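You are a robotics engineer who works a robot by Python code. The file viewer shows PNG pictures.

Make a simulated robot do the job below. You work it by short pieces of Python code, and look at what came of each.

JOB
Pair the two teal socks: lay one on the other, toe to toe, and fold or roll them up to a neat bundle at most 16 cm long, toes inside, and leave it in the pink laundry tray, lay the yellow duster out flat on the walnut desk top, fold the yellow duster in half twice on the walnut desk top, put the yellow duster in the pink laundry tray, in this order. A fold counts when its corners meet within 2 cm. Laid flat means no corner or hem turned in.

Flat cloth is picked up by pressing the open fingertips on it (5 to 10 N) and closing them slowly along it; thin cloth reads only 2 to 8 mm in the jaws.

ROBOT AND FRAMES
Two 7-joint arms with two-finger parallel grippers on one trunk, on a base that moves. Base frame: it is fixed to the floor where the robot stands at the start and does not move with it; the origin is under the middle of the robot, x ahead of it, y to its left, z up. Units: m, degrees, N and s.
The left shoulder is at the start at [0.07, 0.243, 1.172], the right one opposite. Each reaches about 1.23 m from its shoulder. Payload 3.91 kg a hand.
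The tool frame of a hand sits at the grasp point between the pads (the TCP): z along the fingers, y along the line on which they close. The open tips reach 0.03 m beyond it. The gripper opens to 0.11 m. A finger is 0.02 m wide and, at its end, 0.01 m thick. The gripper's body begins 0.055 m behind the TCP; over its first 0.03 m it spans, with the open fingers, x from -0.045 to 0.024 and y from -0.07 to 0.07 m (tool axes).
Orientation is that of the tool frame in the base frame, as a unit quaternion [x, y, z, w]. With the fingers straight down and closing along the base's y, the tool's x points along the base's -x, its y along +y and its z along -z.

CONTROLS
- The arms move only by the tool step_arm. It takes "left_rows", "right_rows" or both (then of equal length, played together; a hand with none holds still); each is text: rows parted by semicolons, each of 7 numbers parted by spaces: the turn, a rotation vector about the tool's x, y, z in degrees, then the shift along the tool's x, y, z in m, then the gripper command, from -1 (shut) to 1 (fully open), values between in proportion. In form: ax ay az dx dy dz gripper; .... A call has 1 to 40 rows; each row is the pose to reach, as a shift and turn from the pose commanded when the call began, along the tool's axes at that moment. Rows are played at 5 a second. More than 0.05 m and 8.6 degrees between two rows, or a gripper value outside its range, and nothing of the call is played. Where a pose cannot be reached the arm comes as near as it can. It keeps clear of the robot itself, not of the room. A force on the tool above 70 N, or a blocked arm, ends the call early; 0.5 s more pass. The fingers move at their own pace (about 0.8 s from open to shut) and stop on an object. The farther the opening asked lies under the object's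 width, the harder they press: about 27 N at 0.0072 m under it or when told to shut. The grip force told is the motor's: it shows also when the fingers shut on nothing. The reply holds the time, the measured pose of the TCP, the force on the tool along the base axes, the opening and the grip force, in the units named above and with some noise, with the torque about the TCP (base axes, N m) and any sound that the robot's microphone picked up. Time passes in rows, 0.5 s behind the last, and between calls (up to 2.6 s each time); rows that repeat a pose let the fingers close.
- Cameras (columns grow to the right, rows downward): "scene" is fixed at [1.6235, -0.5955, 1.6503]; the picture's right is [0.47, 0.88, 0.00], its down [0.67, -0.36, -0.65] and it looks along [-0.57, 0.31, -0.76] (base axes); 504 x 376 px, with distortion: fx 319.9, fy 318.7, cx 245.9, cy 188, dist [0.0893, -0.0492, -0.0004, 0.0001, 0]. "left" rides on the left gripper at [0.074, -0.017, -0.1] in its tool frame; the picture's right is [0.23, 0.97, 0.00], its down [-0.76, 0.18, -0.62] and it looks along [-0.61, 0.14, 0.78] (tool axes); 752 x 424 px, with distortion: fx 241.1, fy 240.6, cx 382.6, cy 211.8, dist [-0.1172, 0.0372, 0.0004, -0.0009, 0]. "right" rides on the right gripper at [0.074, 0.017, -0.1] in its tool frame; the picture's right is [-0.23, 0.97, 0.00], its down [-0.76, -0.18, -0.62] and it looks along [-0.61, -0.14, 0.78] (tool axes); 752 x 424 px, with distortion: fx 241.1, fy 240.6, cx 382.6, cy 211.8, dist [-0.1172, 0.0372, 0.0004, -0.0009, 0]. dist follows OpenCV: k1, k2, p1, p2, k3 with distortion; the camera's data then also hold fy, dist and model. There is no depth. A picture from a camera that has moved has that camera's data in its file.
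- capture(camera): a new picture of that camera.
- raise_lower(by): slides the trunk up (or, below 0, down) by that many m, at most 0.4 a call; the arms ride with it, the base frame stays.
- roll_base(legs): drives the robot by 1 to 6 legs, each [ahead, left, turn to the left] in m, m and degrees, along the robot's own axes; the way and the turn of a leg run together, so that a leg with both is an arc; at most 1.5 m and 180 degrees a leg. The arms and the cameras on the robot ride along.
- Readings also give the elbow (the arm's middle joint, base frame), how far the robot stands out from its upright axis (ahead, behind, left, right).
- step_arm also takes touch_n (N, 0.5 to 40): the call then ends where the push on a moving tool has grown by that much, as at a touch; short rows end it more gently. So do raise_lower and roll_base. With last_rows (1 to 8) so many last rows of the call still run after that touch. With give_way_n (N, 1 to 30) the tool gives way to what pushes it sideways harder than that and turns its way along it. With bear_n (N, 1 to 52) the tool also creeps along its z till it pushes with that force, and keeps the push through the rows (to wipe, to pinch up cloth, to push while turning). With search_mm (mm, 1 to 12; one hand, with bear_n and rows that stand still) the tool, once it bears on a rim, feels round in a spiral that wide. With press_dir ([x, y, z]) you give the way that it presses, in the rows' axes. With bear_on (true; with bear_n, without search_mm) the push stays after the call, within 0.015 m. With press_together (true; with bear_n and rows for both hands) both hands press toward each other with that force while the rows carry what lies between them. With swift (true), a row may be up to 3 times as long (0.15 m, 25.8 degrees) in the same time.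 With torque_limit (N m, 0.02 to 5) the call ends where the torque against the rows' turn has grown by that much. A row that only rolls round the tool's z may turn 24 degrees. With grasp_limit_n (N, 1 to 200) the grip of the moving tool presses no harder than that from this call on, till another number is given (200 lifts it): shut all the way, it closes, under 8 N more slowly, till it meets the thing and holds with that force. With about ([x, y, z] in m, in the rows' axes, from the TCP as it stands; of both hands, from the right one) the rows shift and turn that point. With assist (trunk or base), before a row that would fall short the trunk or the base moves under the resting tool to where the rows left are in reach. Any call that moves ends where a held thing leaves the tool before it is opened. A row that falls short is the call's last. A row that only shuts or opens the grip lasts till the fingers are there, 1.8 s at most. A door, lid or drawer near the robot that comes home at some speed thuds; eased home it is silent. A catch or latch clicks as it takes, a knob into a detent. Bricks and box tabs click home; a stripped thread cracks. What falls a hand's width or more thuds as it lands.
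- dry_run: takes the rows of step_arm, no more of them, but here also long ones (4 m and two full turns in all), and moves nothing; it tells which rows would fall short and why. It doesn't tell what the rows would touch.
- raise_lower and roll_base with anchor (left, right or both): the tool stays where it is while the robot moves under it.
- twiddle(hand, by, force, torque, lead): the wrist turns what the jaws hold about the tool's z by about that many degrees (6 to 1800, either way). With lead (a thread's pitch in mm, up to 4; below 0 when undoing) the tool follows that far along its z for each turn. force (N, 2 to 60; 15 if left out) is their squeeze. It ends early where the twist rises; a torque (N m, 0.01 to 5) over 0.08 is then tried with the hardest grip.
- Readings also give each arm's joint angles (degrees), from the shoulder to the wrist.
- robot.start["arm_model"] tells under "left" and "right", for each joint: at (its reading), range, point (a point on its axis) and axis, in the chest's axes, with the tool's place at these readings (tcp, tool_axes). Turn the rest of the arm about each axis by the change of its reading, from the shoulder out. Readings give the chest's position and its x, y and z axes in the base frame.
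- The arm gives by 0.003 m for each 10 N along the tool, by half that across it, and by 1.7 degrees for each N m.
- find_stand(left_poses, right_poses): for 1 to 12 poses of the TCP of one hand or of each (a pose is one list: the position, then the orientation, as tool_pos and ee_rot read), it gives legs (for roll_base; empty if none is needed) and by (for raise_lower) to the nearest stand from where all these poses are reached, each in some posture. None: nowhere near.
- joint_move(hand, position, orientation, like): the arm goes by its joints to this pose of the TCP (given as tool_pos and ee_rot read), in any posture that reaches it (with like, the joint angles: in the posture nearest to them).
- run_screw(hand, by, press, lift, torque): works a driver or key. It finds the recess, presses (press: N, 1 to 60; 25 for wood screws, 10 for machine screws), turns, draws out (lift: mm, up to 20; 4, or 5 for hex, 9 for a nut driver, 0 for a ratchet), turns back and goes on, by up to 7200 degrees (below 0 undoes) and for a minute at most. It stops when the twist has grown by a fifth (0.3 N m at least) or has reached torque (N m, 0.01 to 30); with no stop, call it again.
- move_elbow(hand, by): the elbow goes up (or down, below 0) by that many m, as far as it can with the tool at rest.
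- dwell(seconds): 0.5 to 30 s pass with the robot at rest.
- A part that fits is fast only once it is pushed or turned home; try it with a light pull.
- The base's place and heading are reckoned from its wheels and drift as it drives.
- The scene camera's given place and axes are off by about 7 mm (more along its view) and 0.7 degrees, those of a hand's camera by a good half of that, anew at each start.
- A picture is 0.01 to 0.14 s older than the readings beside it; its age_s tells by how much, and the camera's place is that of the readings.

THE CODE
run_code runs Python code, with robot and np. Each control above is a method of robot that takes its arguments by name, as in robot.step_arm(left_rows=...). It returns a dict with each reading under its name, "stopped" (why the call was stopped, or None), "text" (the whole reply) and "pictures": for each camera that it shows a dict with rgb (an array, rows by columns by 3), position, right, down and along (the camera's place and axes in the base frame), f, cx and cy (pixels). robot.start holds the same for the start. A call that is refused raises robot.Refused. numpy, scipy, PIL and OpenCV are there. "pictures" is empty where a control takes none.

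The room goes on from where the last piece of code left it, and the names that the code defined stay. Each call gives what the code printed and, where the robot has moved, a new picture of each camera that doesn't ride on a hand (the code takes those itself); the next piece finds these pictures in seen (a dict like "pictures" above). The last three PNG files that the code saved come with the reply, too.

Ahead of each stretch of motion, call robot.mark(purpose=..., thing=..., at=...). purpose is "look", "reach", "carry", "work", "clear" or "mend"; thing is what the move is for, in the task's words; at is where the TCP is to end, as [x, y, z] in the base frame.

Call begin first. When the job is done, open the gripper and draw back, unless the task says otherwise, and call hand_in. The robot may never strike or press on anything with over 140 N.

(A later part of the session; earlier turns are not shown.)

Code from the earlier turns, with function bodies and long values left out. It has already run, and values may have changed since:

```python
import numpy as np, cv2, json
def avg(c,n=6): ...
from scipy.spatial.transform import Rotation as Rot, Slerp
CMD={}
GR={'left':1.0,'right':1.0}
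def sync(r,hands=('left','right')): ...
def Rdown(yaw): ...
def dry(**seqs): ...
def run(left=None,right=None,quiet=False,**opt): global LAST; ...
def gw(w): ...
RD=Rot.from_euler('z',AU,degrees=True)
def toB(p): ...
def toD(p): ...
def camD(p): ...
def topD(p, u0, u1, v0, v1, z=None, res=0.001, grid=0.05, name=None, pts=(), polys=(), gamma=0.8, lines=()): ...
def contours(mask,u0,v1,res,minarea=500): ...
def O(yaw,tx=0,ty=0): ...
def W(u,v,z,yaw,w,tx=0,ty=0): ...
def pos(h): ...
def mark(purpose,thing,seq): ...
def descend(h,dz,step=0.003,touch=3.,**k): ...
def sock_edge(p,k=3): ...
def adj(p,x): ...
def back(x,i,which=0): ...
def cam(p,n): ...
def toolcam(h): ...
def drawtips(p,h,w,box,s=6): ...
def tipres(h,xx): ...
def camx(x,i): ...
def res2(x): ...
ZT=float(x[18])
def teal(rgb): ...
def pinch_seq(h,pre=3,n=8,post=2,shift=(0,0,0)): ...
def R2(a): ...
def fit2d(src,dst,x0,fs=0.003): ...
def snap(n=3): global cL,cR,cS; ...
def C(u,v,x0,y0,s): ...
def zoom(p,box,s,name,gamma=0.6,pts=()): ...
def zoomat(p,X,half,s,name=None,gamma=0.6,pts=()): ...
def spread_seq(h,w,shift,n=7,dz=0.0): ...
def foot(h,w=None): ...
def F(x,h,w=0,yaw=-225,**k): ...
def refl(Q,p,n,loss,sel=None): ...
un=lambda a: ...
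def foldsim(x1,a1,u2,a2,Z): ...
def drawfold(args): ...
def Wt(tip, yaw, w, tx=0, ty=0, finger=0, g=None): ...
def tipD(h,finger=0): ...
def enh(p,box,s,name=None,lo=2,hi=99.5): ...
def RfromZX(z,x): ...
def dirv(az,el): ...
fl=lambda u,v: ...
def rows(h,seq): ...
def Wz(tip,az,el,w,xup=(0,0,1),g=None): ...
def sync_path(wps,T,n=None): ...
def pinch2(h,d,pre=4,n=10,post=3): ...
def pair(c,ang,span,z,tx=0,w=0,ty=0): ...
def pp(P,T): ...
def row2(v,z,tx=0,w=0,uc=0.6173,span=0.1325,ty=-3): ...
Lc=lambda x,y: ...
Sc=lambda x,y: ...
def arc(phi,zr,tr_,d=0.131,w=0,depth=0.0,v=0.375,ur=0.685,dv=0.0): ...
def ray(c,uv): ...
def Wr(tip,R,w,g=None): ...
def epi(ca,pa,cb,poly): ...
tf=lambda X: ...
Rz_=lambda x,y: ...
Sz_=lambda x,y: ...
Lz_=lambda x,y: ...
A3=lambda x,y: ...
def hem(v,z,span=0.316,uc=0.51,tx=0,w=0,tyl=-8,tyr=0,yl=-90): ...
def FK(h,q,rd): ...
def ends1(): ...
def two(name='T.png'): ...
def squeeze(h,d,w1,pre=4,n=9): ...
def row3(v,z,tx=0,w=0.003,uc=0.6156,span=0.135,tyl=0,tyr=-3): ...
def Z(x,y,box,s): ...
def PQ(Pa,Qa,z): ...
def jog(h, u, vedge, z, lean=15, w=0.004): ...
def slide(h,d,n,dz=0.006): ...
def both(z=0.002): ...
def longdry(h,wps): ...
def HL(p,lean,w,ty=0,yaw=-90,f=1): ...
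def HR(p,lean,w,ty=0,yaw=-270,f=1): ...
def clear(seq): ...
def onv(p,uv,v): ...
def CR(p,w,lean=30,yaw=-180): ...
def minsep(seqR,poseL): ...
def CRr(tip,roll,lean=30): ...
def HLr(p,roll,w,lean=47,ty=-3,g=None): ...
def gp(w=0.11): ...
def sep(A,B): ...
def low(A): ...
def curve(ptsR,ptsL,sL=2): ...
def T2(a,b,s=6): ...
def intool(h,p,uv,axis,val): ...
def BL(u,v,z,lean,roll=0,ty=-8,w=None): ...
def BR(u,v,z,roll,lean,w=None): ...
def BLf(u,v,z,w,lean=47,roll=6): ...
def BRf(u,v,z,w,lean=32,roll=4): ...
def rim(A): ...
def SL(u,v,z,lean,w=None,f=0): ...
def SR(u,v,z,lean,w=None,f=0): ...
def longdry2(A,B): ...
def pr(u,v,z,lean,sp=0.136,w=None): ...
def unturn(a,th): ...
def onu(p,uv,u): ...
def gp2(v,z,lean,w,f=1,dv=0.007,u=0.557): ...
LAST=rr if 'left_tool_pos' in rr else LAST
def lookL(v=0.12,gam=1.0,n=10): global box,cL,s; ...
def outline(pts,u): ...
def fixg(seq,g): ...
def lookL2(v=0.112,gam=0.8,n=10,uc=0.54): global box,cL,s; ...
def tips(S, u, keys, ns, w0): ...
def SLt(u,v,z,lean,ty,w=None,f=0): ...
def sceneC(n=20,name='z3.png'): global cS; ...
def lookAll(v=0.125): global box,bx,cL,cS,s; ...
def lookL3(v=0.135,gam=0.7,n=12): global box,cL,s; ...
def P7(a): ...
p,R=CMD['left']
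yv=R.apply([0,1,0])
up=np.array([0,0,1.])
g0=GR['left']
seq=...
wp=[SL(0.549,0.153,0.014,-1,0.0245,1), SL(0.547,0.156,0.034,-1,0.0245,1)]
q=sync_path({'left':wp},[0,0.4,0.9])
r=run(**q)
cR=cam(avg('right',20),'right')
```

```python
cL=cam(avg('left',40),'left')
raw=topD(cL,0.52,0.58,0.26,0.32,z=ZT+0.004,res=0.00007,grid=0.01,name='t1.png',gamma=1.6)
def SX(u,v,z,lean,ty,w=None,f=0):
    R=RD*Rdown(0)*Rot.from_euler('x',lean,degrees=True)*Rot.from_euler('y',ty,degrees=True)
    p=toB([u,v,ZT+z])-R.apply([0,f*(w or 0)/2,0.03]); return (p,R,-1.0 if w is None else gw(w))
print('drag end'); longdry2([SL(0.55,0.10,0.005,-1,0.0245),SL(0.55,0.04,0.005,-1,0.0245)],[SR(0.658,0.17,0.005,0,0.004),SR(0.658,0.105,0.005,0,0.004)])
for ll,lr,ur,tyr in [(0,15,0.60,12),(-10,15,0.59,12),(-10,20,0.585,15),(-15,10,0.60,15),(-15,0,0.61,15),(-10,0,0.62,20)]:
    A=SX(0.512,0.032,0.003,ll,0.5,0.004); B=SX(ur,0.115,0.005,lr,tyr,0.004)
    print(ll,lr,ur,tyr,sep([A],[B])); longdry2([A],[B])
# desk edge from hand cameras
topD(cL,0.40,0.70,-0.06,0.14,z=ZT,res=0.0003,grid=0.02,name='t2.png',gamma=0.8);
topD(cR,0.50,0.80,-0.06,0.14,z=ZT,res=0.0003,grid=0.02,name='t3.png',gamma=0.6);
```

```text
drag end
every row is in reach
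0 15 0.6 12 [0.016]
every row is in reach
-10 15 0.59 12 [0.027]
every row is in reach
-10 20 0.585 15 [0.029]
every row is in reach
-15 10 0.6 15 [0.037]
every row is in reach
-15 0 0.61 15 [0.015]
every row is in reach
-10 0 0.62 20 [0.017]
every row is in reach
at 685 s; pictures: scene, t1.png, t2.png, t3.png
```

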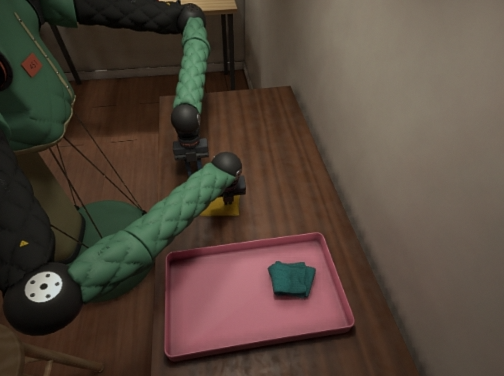

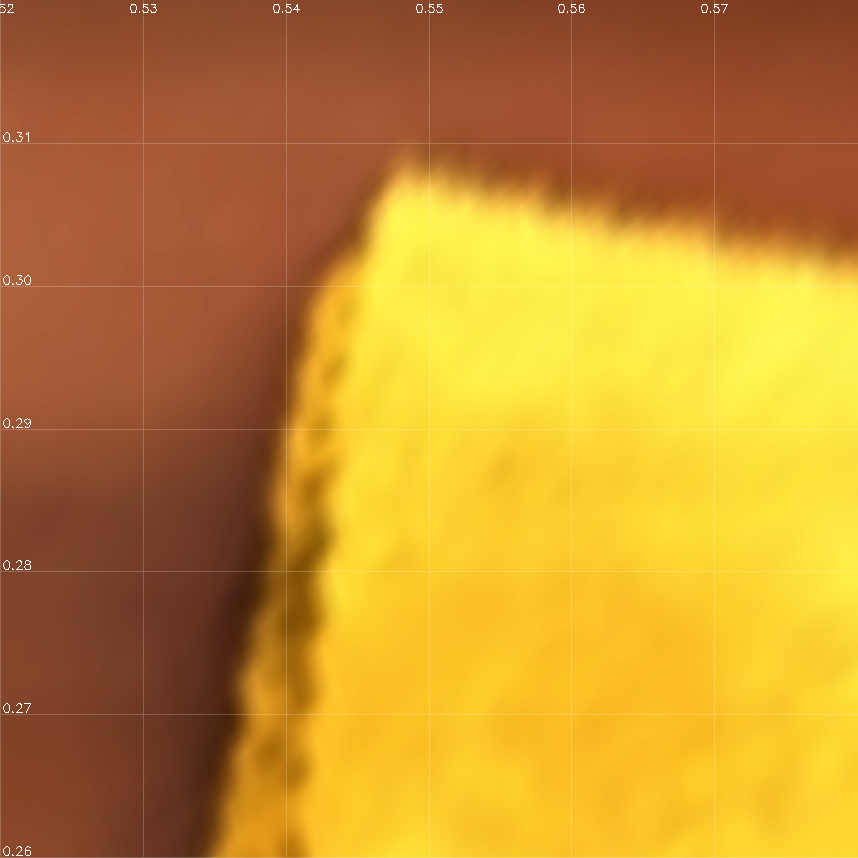

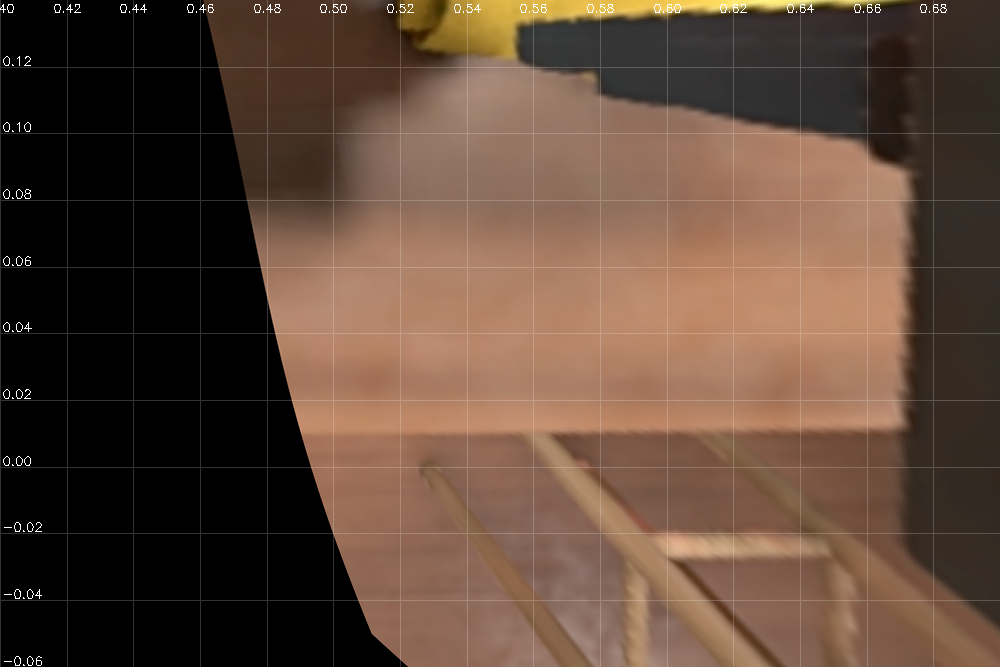

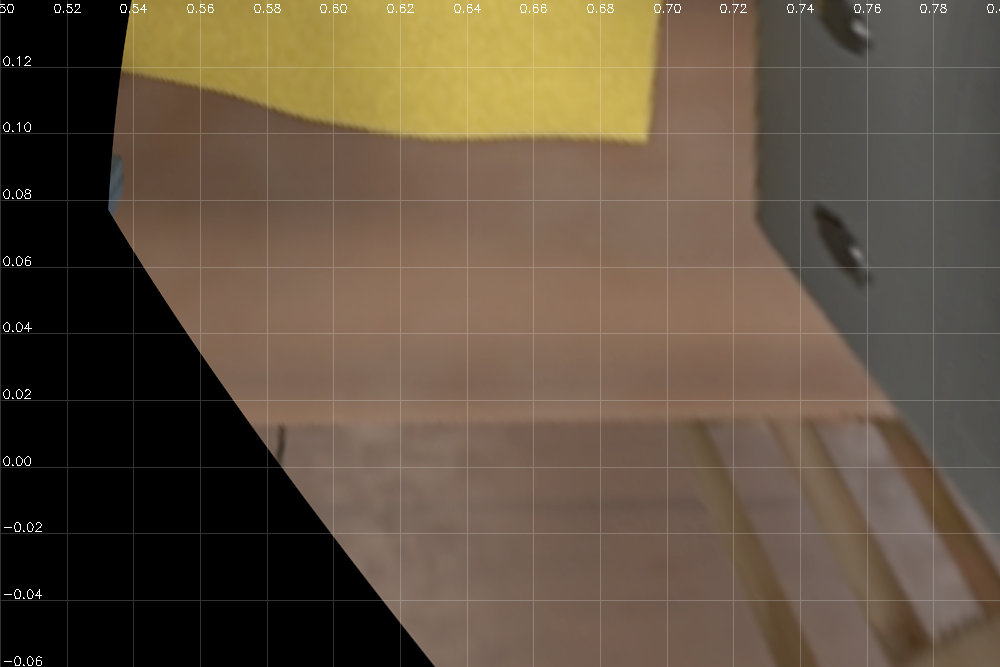

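```python
RR=(CMD['right'][0],CMD['right'][1],GR['right'])
wp=[SLt(0.546,0.178,0.026,0,-10,0.0245), SLt(0.548,0.188,0.009,0,-11,0.0245)]
q=sync_path({'left':wp},[0,0.5,1.1]); q['left']=fixg(q['left'],GR['left'])
print(sep(q['left'],[RR]*len(q['left'])))
assert sep(q['left'],[RR]*len(q['left'])).min()>0.008
mark('reach','yellow duster',q['left'])
r=run(**q)
print(tipD('left')-[0,0,ZT],tipD('right')-[0,0,ZT])
sync(r)
S0={h:CMD[h] for h in CMD}; piv=toB([0.615,0.117,ZT]); TV=toB([0,-0.135,0])-toB([0,0,0])
def slide(h,f,base=None):
    p,R=(base or S0)[h]; Q=Rot.from_euler('z',8.5*f,degrees=True)
    return (piv+Q.apply(p-piv)+TV*f,Q*R,GR[h])
fs=[0,0,0,0,0,0.01,0.03,0.06,0.10,0.14,0.18,0.21,0.22]
A=[slide('left',f) for f in fs]; B=[slide('right',f) for f in fs]
mark('carry','yellow duster',A)
r=run(left=A,right=B,bear_n=2.5,bear_on=True)
print(tipD('left')-[0,0,ZT],tipD('right')-[0,0,ZT])
cL=cam(avg('left',20),'left'); cR=cam(avg('right',20),'right')
topD(cL,0.49,0.63,0.05,0.31,z=ZT+0.004,res=0.00025,grid=0.02,name='t1.png',gamma=1.6)
topD(cR,0.48,0.76,0.03,0.31,z=ZT+0.004,res=0.0003,grid=0.02,name='z3.png',gamma=1.0);
```

```text
[0.017 0.018 0.021 0.021 0.02  0.019 0.019 0.02 ]
t 686.9 stopped: None | base [0.4954, -0.8486, 71.3]
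  left [0.8792, -0.3394, 0.8183] F [0.0, -0.3, -0.1] w 0.0249 g 0.0 q [76.4, 13.9, -99.1, 104.8, 73.1, -70.2, 2.9] elb [0.369, -0.1821, 1.0976]
   ["left joints allow a turn about the tool's z of: [170.0, -200.0]", 'stops so far: 1']
[0.54660065 0.18806875 0.00758816] [0.6579755  0.24574941 0.00474502]
t 690.0 stopped: None | base [0.4954, -0.8486, 71.3]
  left [0.8678, -0.3696, 0.8166] F [0.8, 0.3, 3.9] w 0.0249 g 0.1 q [75.5, 14.1, -99.6, 108.3, 70.5, -71.1, 8.2] elb [0.3651, -0.1868, 1.0869]
  right [1.0031, -0.3504, 0.816] F [-1.2, 0.9, 1.7] w 0.0033 g 0.2 q [59.9, 65.5, -79.4, 117.2, -101.5, 71.4, -41.6] elb [1.2723, -0.7975, 1.1016]
   ["left joints allow a turn about the tool's z of: [180.0, -200.0]", "right joints allow a turn about the tool's z of: [210.0, -130.0]", 'stops so far: 1']
[0.54579948 0.15594071 0.00589749] [0.65530567 0.21828898 0.00534266]
at 690 s; pictures: scene, t1.png, z3.png
```

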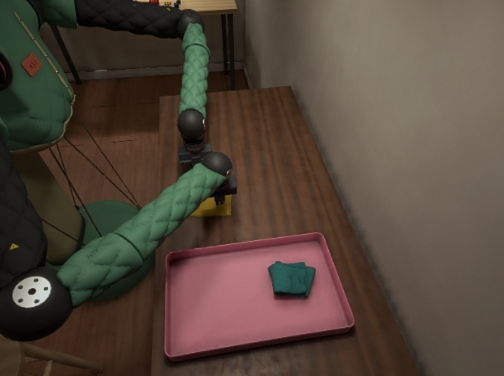

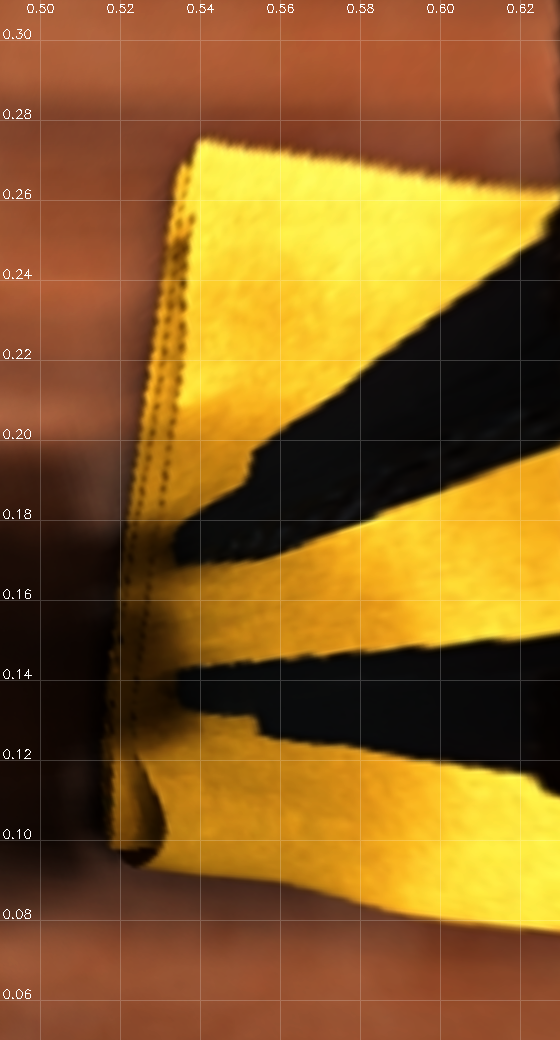

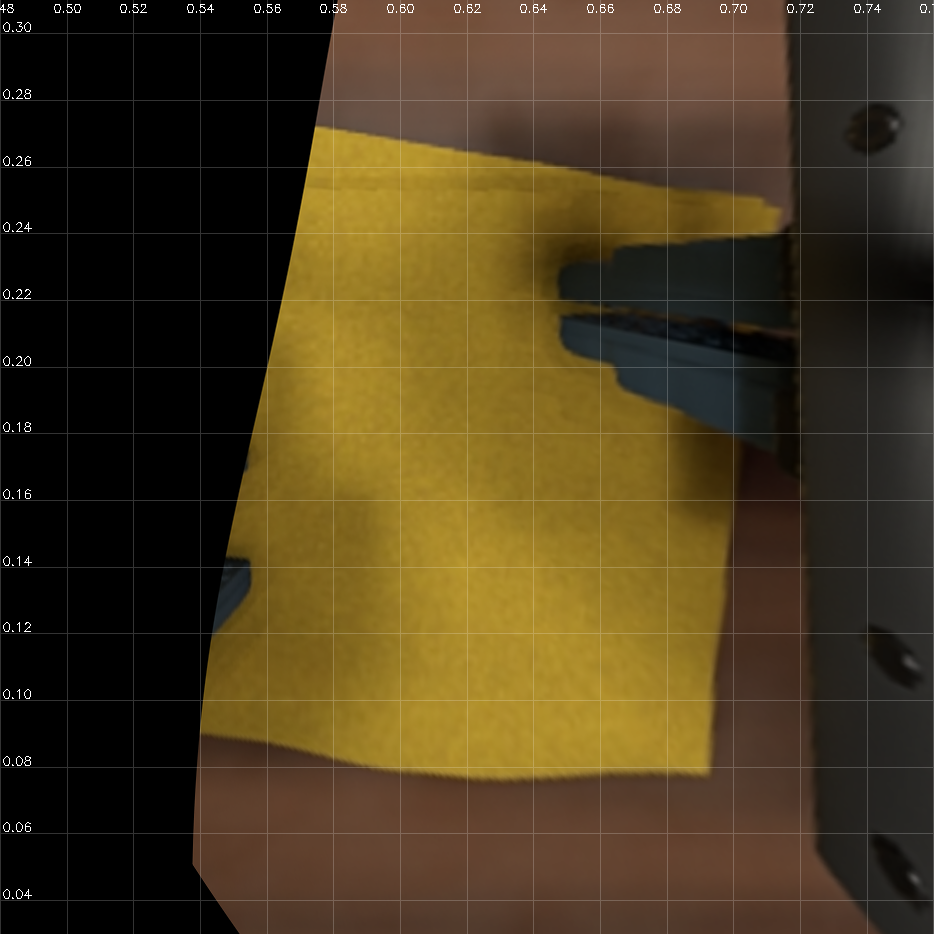

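```python
S1={h:CMD[h] for h in CMD}; piv1=toB([0.615,0.088,ZT]); TV1=toB([0,-0.1065,0])-toB([0,0,0])
def slide1(h,f):
    p,R=S1[h]; Q=Rot.from_euler('z',6.3*f,degrees=True)
    return (piv1+Q.apply(p-piv1)+TV1*f,Q*R,GR[h])
w=np.array([0.3,0.65]+[1]*11+[0.7,0.4,0.15]); fs=np.cumsum(w)/w.sum()
A=[slide1('left',f) for f in fs]; B=[slide1('right',f) for f in fs]
dry(left=A,right=B)
print(np.round(toD(A[-1][0]+A[-1][1].apply([0,-0.0225,0.03])),4))
mark('carry','yellow duster',A)
r=run(left=A,right=B,bear_n=2.5,bear_on=True)
print(tipD('left')-[0,0,ZT],tipD('right')-[0,0,ZT],toD(np.array(r['left_elbow'])),toD(np.array(r['right_elbow'])))
cL=cam(avg('left',20),'left'); cR=cam(avg('right',20),'right')
topD(cL,0.49,0.63,-0.06,0.20,z=ZT+0.004,res=0.00025,grid=0.02,name='t1.png',gamma=1.6)
topD(cR,0.48,0.76,-0.08,0.20,z=ZT+0.004,res=0.0003,grid=0.02,name='z3.png',gamma=1.0);
zoom(cL,(200,60,620,300),3,'z1.png',gamma=0.9);
```

```text
DRY every row is in reach
[0.5418 0.0191 0.7873]
t 693.6 stopped: None | base [0.4954, -0.8486, 71.3]
  left [0.8261, -0.4768, 0.8172] F [0.2, 1.0, 3.1] w 0.0248 g 0.1 q [72.1, 13.4, -101.1, 120.3, 61.3, -76.1, 27.8] elb [0.3685, -0.1946, 1.0563]
  right [0.9555, -0.4421, 0.8162] F [-0.7, 0.7, 1.6] w 0.0033 g 0.5 q [56.1, 70.7, -80.3, 128.9, -105.6, 70.3, -40.8] elb [1.2776, -0.8466, 1.1118]
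   ["left joints allow a turn about the tool's z of: [240.0, -180.0]", "right joints allow a turn about the tool's z of: [210.0, -130.0]", 'stops so far: 1']
[0.54159972 0.04186377 0.0065073 ] [0.64043738 0.11539096 0.00555951] [0.01083962 0.15720422 1.0563    ] [ 1.08364917 -0.16004408  1.1118    ]
at 694 s; pictures: scene, t1.png, z3.png, z1.png
```

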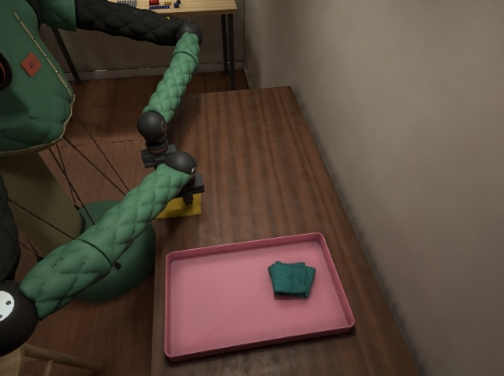

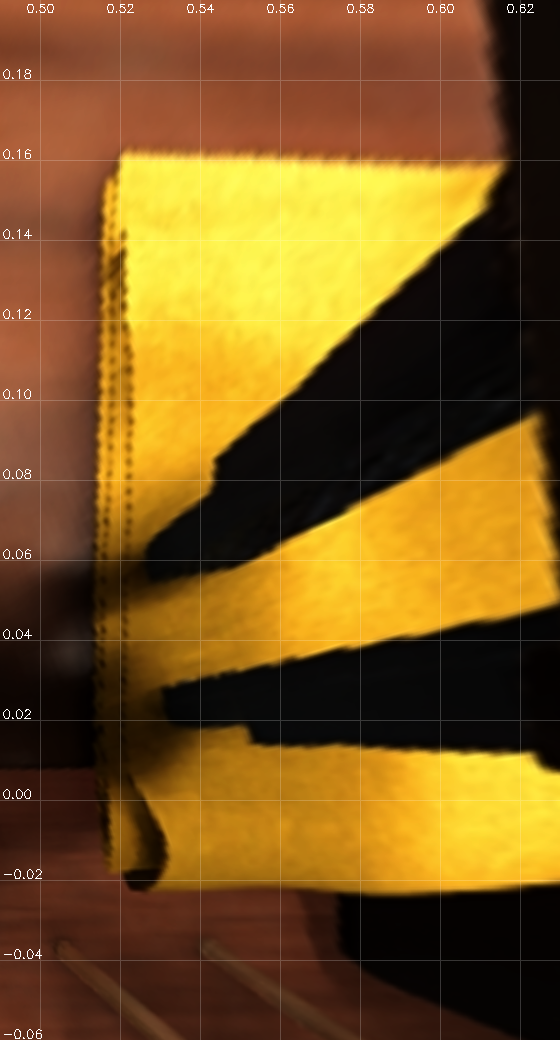

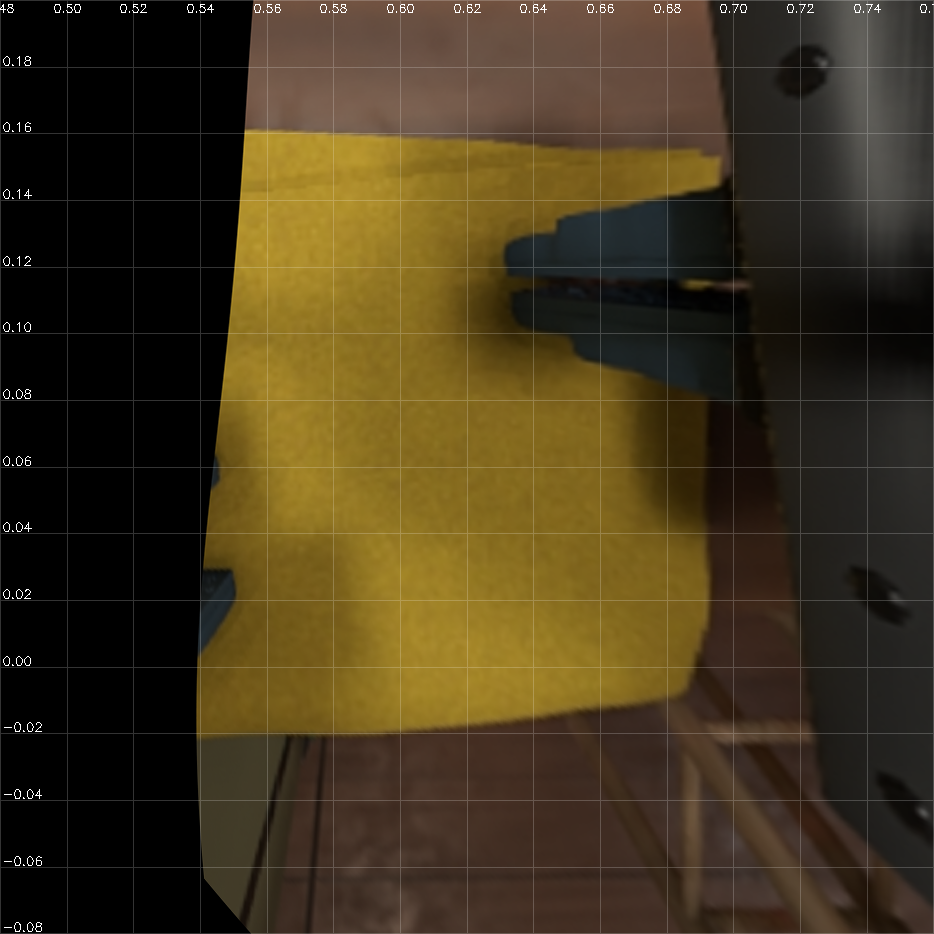

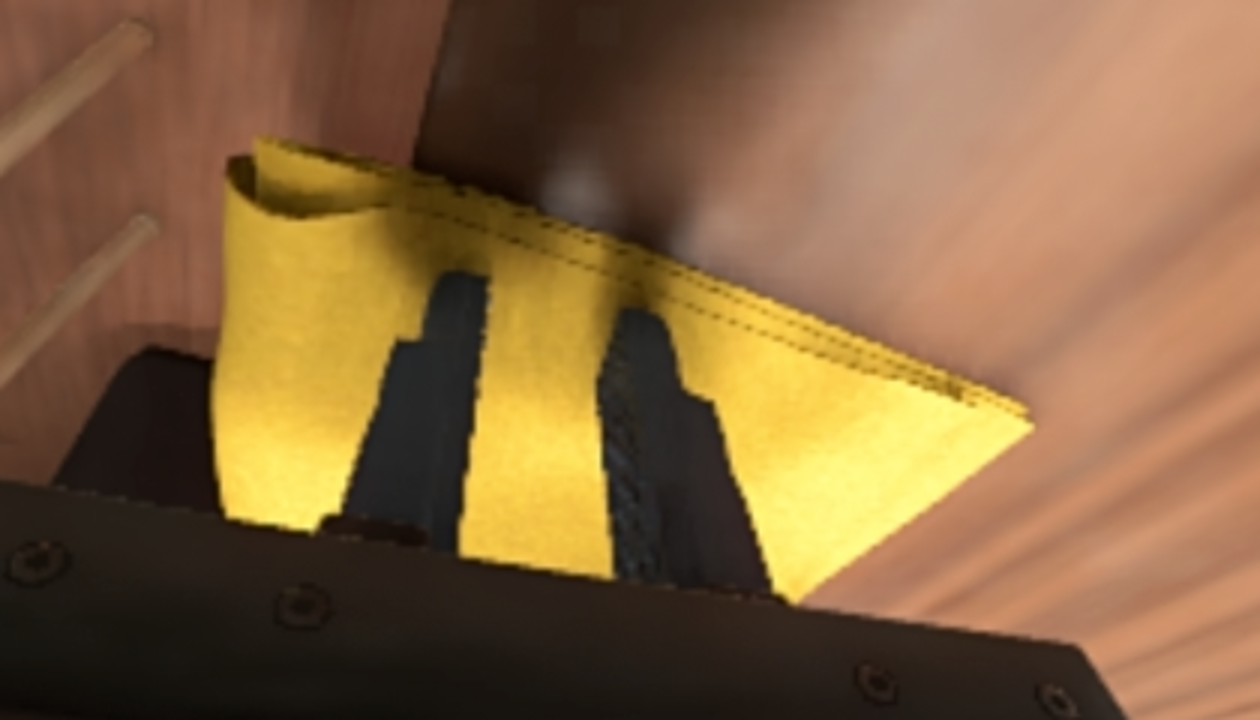

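```python
for ll,tyl,lr,ur,tyr in [(-15,0,25,0.555,15),(-15,0,20,0.555,15),(-10,0,25,0.555,15),(-15,0,20,0.56,12),(-10,0,20,0.565,15),(-20,0,15,0.555,12),(-15,0,15,0.565,15)]:
    A=SX(0.5115,0.033,0.006,ll,tyl,0.004); B=SX(ur,0.112,0.009,lr,tyr,0.004)
    print(ll,tyl,lr,ur,tyr,sep([A],[B]),low([A,B])); longdry2([A],[B])
topD(cL,0.50,0.56,-0.03,0.06,z=ZT+0.003,res=0.0001,grid=0.01,name='t1.png',gamma=0.8);
topD(cL,0.50,0.56,0.11,0.17,z=ZT+0.004,res=0.00007,grid=0.01,name='t2.png',gamma=1.6);
```

```text
-15 0 25 0.555 15 [0.015] [0.002 0.001]
every row is in reach
-15 0 20 0.555 15 [0.01] [0.002 0.002]
every row is in reach
-10 0 25 0.555 15 [0.014] [0.004 0.001]
every row is in reach
-15 0 20 0.56 12 [0.01] [0.002 0.002]
every row is in reach
-10 0 20 0.565 15 [0.012] [0.004 0.002]
every row is in reach
-20 0 15 0.555 12 [0.008] [0.001 0.003]
every row is in reach
-15 0 15 0.565 15 [0.009] [0.002 0.003]
every row is in reach
at 694 s; pictures: scene, t1.png, t2.png
```

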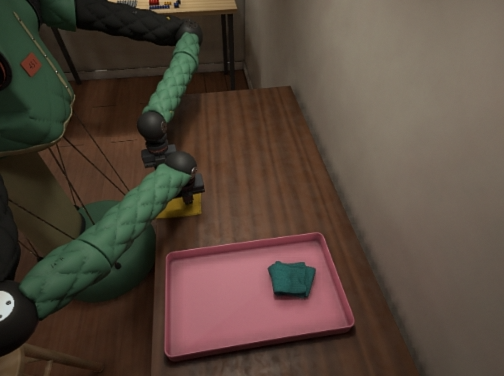

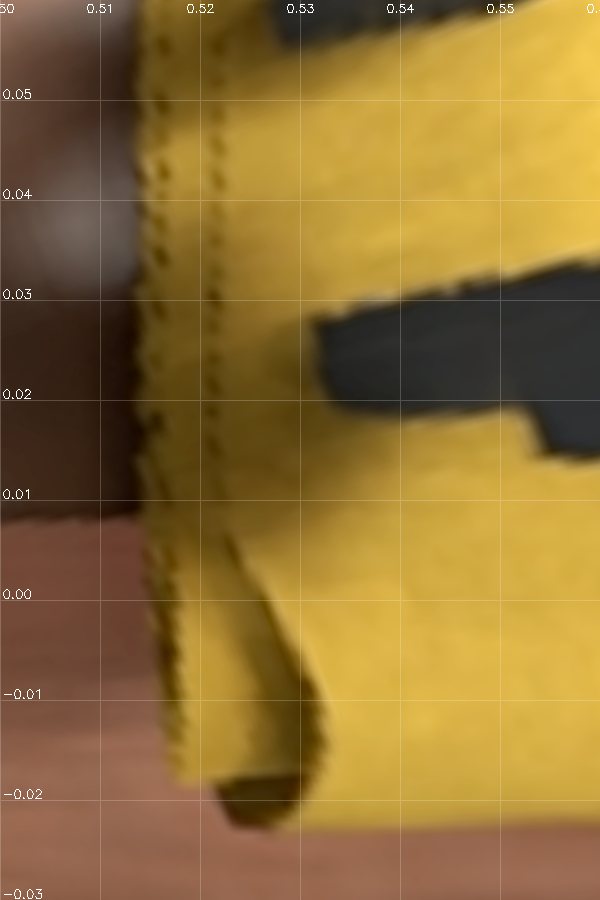

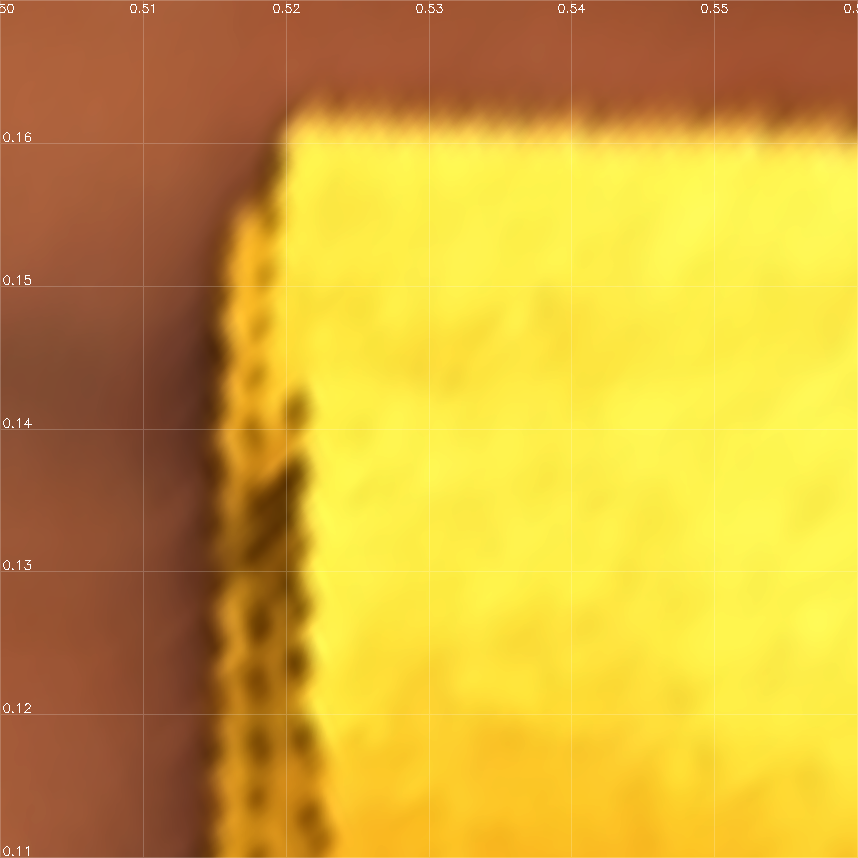

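```python
sync(LAST)
def lift(h,dz,du=0,dv=0,g=None):
    p,R=CMD[h]; return (p+toB([du,dv,dz])-toB([0,0,0]),R,GR[h] if g is None else g)
wl=[lift('left',0.014), SX(0.522,0.036,0.026,-7,-3,0.010), SX(0.5118,0.033,0.0125,-10,0.5,0.004)]
wr=[lift('right',0.014), SX(0.600,0.112,0.030,16,14,0.004), SX(0.560,0.111,0.0165,25,15,0.004)]
q=sync_path({'left':wl,'right':wr},[0,0.5,1.3,2.2])
# keep the left's jaw steps at 3.3 mm or more
gl=[]; last=GR['left']
for a in q['left']:
    g=a[2] if abs(a[2]-last)*0.055>=0.0034 else last
    if (g+1)*0.055<0.0075: g=gw(0.004)
    gl.append(g); last=g
q['left']=[(a[0],a[1],g) for a,g in zip(q['left'],gl)]; q['right']=fixg(q['right'],GR['right'])
print([round((g+1)*0.055,4) for g in gl]); print(sep(q['left'],q['right']),low(q['left']),low(q['right']))
d=dry(**q)
assert 'every row' in d['text'] and sep(q['left'],q['right']).min()>0.01
mark('mend','yellow duster',q['left'])
r=run(**q)
print(tipD('left')-[0,0,ZT],tipD('right')-[0,0,ZT],toD(np.array(r['left_elbow'])),toD(np.array(r['right_elbow'])))
cL=cam(avg('left',20),'left'); cR=cam(avg('right',20),'right')
topD(cL,0.48,0.60,-0.04,0.19,z=ZT+0.003,res=0.00022,grid=0.01,name='t1.png',gamma=1.2)
topD(cR,0.48,0.76,-0.08,0.20,z=ZT+0.004,res=0.0003,grid=0.02,name='z3.png',gamma=1.0);
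zoomat(cL,np.array([[0.52,0.028,ZT+0.003]]),45,10,'z1.png',gamma=0.7);
```

```text
[0.0245, 0.0245, 0.0245, 0.0245, 0.019, 0.0154, 0.0118, 0.0118, 0.008, 0.008, 0.008, 0.004, 0.004]
[0.021 0.02  0.02  0.018 0.016 0.014 0.022 0.028 0.026 0.02  0.015 0.012
 0.012] [0.007 0.012 0.017 0.019 0.021 0.022 0.023 0.023 0.022 0.019 0.015 0.012
 0.01 ] [0.006 0.01  0.016 0.019 0.021 0.023 0.024 0.024 0.022 0.019 0.014 0.01
 0.008]
DRY every row is in reach
t 696.7 stopped: None | base [0.4954, -0.8486, 71.3]
  left [0.7974, -0.4821, 0.8214] F [0.5, 0.2, -0.1] w 0.0035 g 0.0 q [77.0, 9.0, -106.1, 122.5, 60.4, -87.0, 27.8] elb [0.4111, -0.1928, 1.0929]
  right [0.8831, -0.4092, 0.824] F [-0.1, -0.4, 0.6] w 0.0034 g 0.0 q [57.7, 58.6, -78.8, 119.8, -83.8, 83.0, -28.9] elb [1.2554, -0.7481, 1.0658]
   ["left joints allow a turn about the tool's z of: [220.0, -170.0]", "right joints allow a turn about the tool's z of: [200.0, -140.0]", 'stops so far: 1']
[0.51016389 0.0315193  0.01053549] [0.55962225 0.11106482 0.01654873] [0.05048523 0.1728958  1.0929    ] [ 1.03032961 -0.0742996   1.0658    ]
at 697 s; pictures: scene, t1.png, z3.png, z1.png
```

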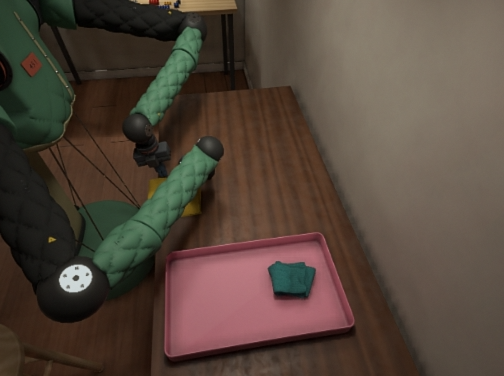

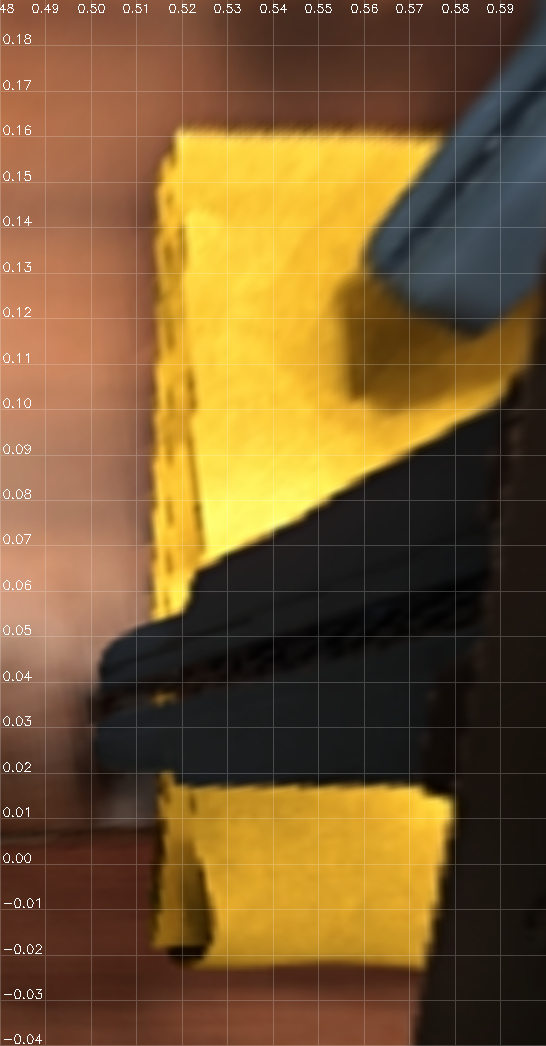

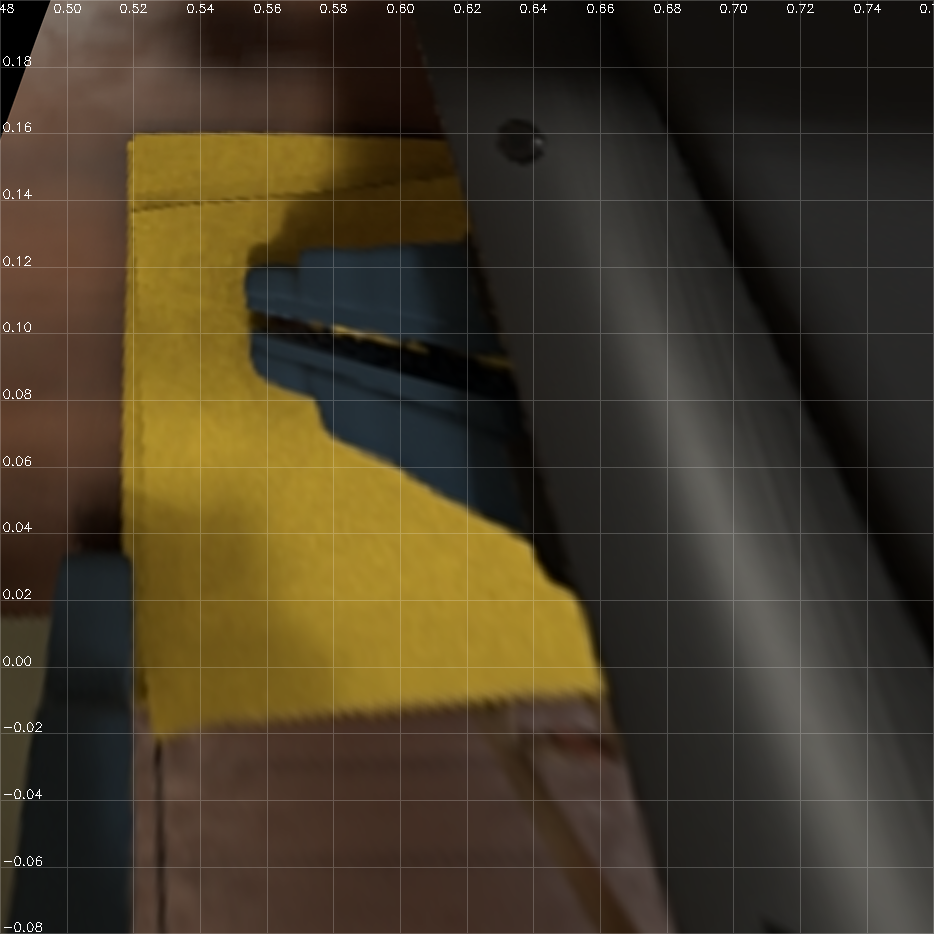

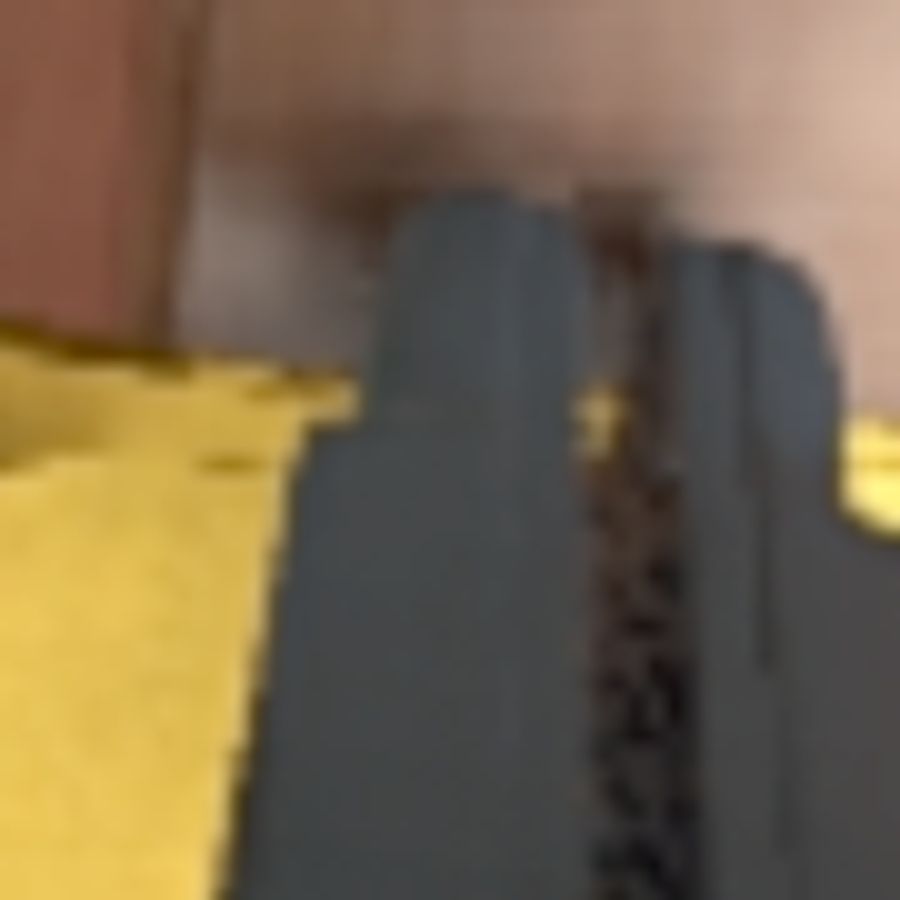

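```python
R=Rot.from_quat(LAST['left_ee_rot']); p=np.array(LAST['left_tool_pos'])
C=np.array([toD(p+R.apply([x,y,z])) for x in (-0.01,0.01) for y in (-0.0118,0.0118) for z in (0.03,0.01)])
print(np.round(C-[0,0,ZT],4)); print(np.round(cR['position'],3),np.round(cL['position'],3))
cR=cam(avg('right',30),'right')
zoomat(cR,np.array([[0.515,0.03,ZT+0.006]]),40,12,'z1.png',gamma=0.5,pts=C);
zoomat(cL,np.array([[0.515,0.03,ZT+0.006]]),40,12,'z2.png',gamma=0.6,pts=C);
```

```text
[[0.5203 0.02   0.0085]
 [0.5204 0.0167 0.0282]
 [0.52   0.0433 0.0125]
 [0.5202 0.0399 0.0322]
 [0.5003 0.0198 0.0086]
 [0.5004 0.0164 0.0283]
 [0.5    0.043  0.0126]
 [0.5002 0.0397 0.0323]]
[0.523 0.187 0.923] [ 0.439 -0.006  0.917]
at 697 s; pictures: z1.png, z2.png
```

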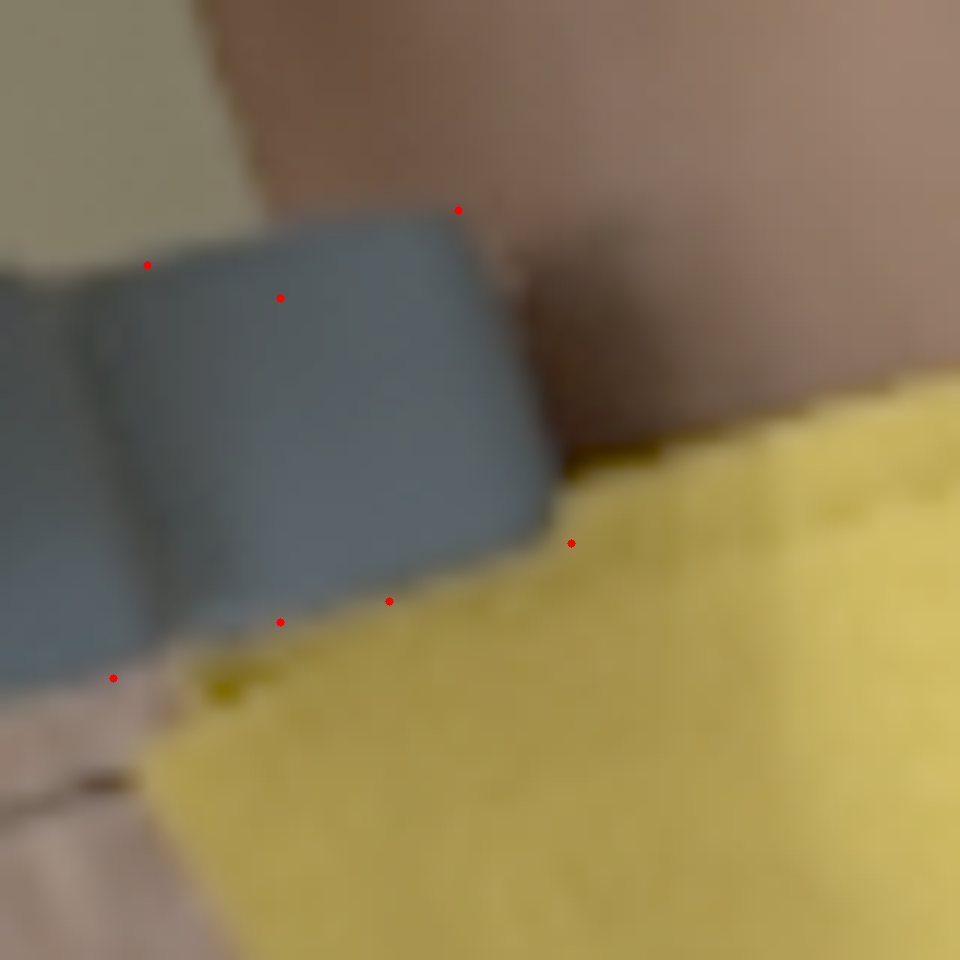

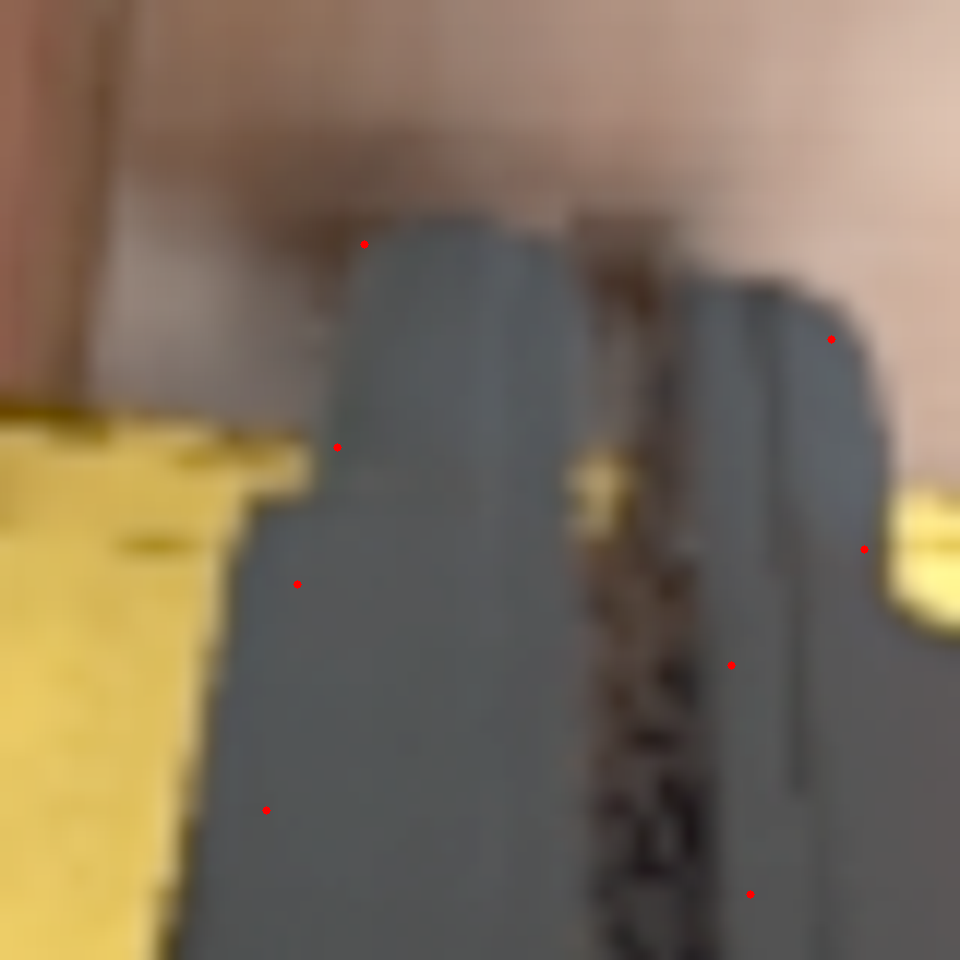

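```python
sync(LAST,('left',))
p,R=CMD['left']; g=GR['left']
d=toB([0.0017,0.001,0])-toB([0,0,0])
seq=[(p+d+np.array([0,0,-0.002]),R,g)]*7
mark('mend','yellow duster',[(p+d-np.array([0,0,0.006]),R,g)])
r=run(left=seq,bear_n=6,bear_on=True,press_dir=[float(x) for x in R.inv().apply([0,0,-1])])
print(tipD('left')-[0,0,ZT])
cR=cam(avg('right',30),'right')
zoomat(cR,np.array([[0.515,0.03,ZT+0.006]]),40,12,'z1.png',gamma=0.5);
topD(cR,0.48,0.60,-0.04,0.19,z=ZT+0.003,res=0.00022,grid=0.01,name='t1.png',gamma=0.8);
```

```text
t 698.3 stopped: None | base [0.4954, -0.8486, 71.3]
  left [0.7984, -0.4812, 0.8148] F [-1.4, -0.2, 6.9] w 0.0031 g 0.1 q [76.5, 9.0, -106.4, 121.9, 59.8, -86.5, 27.5] elb [0.4112, -0.1924, 1.0887]
   ["left joints allow a turn about the tool's z of: [220.0, -170.0]", 'stops so far: 1']
[0.51087735 0.03271227 0.00393756]
at 698 s; pictures: scene, z1.png, t1.png
```

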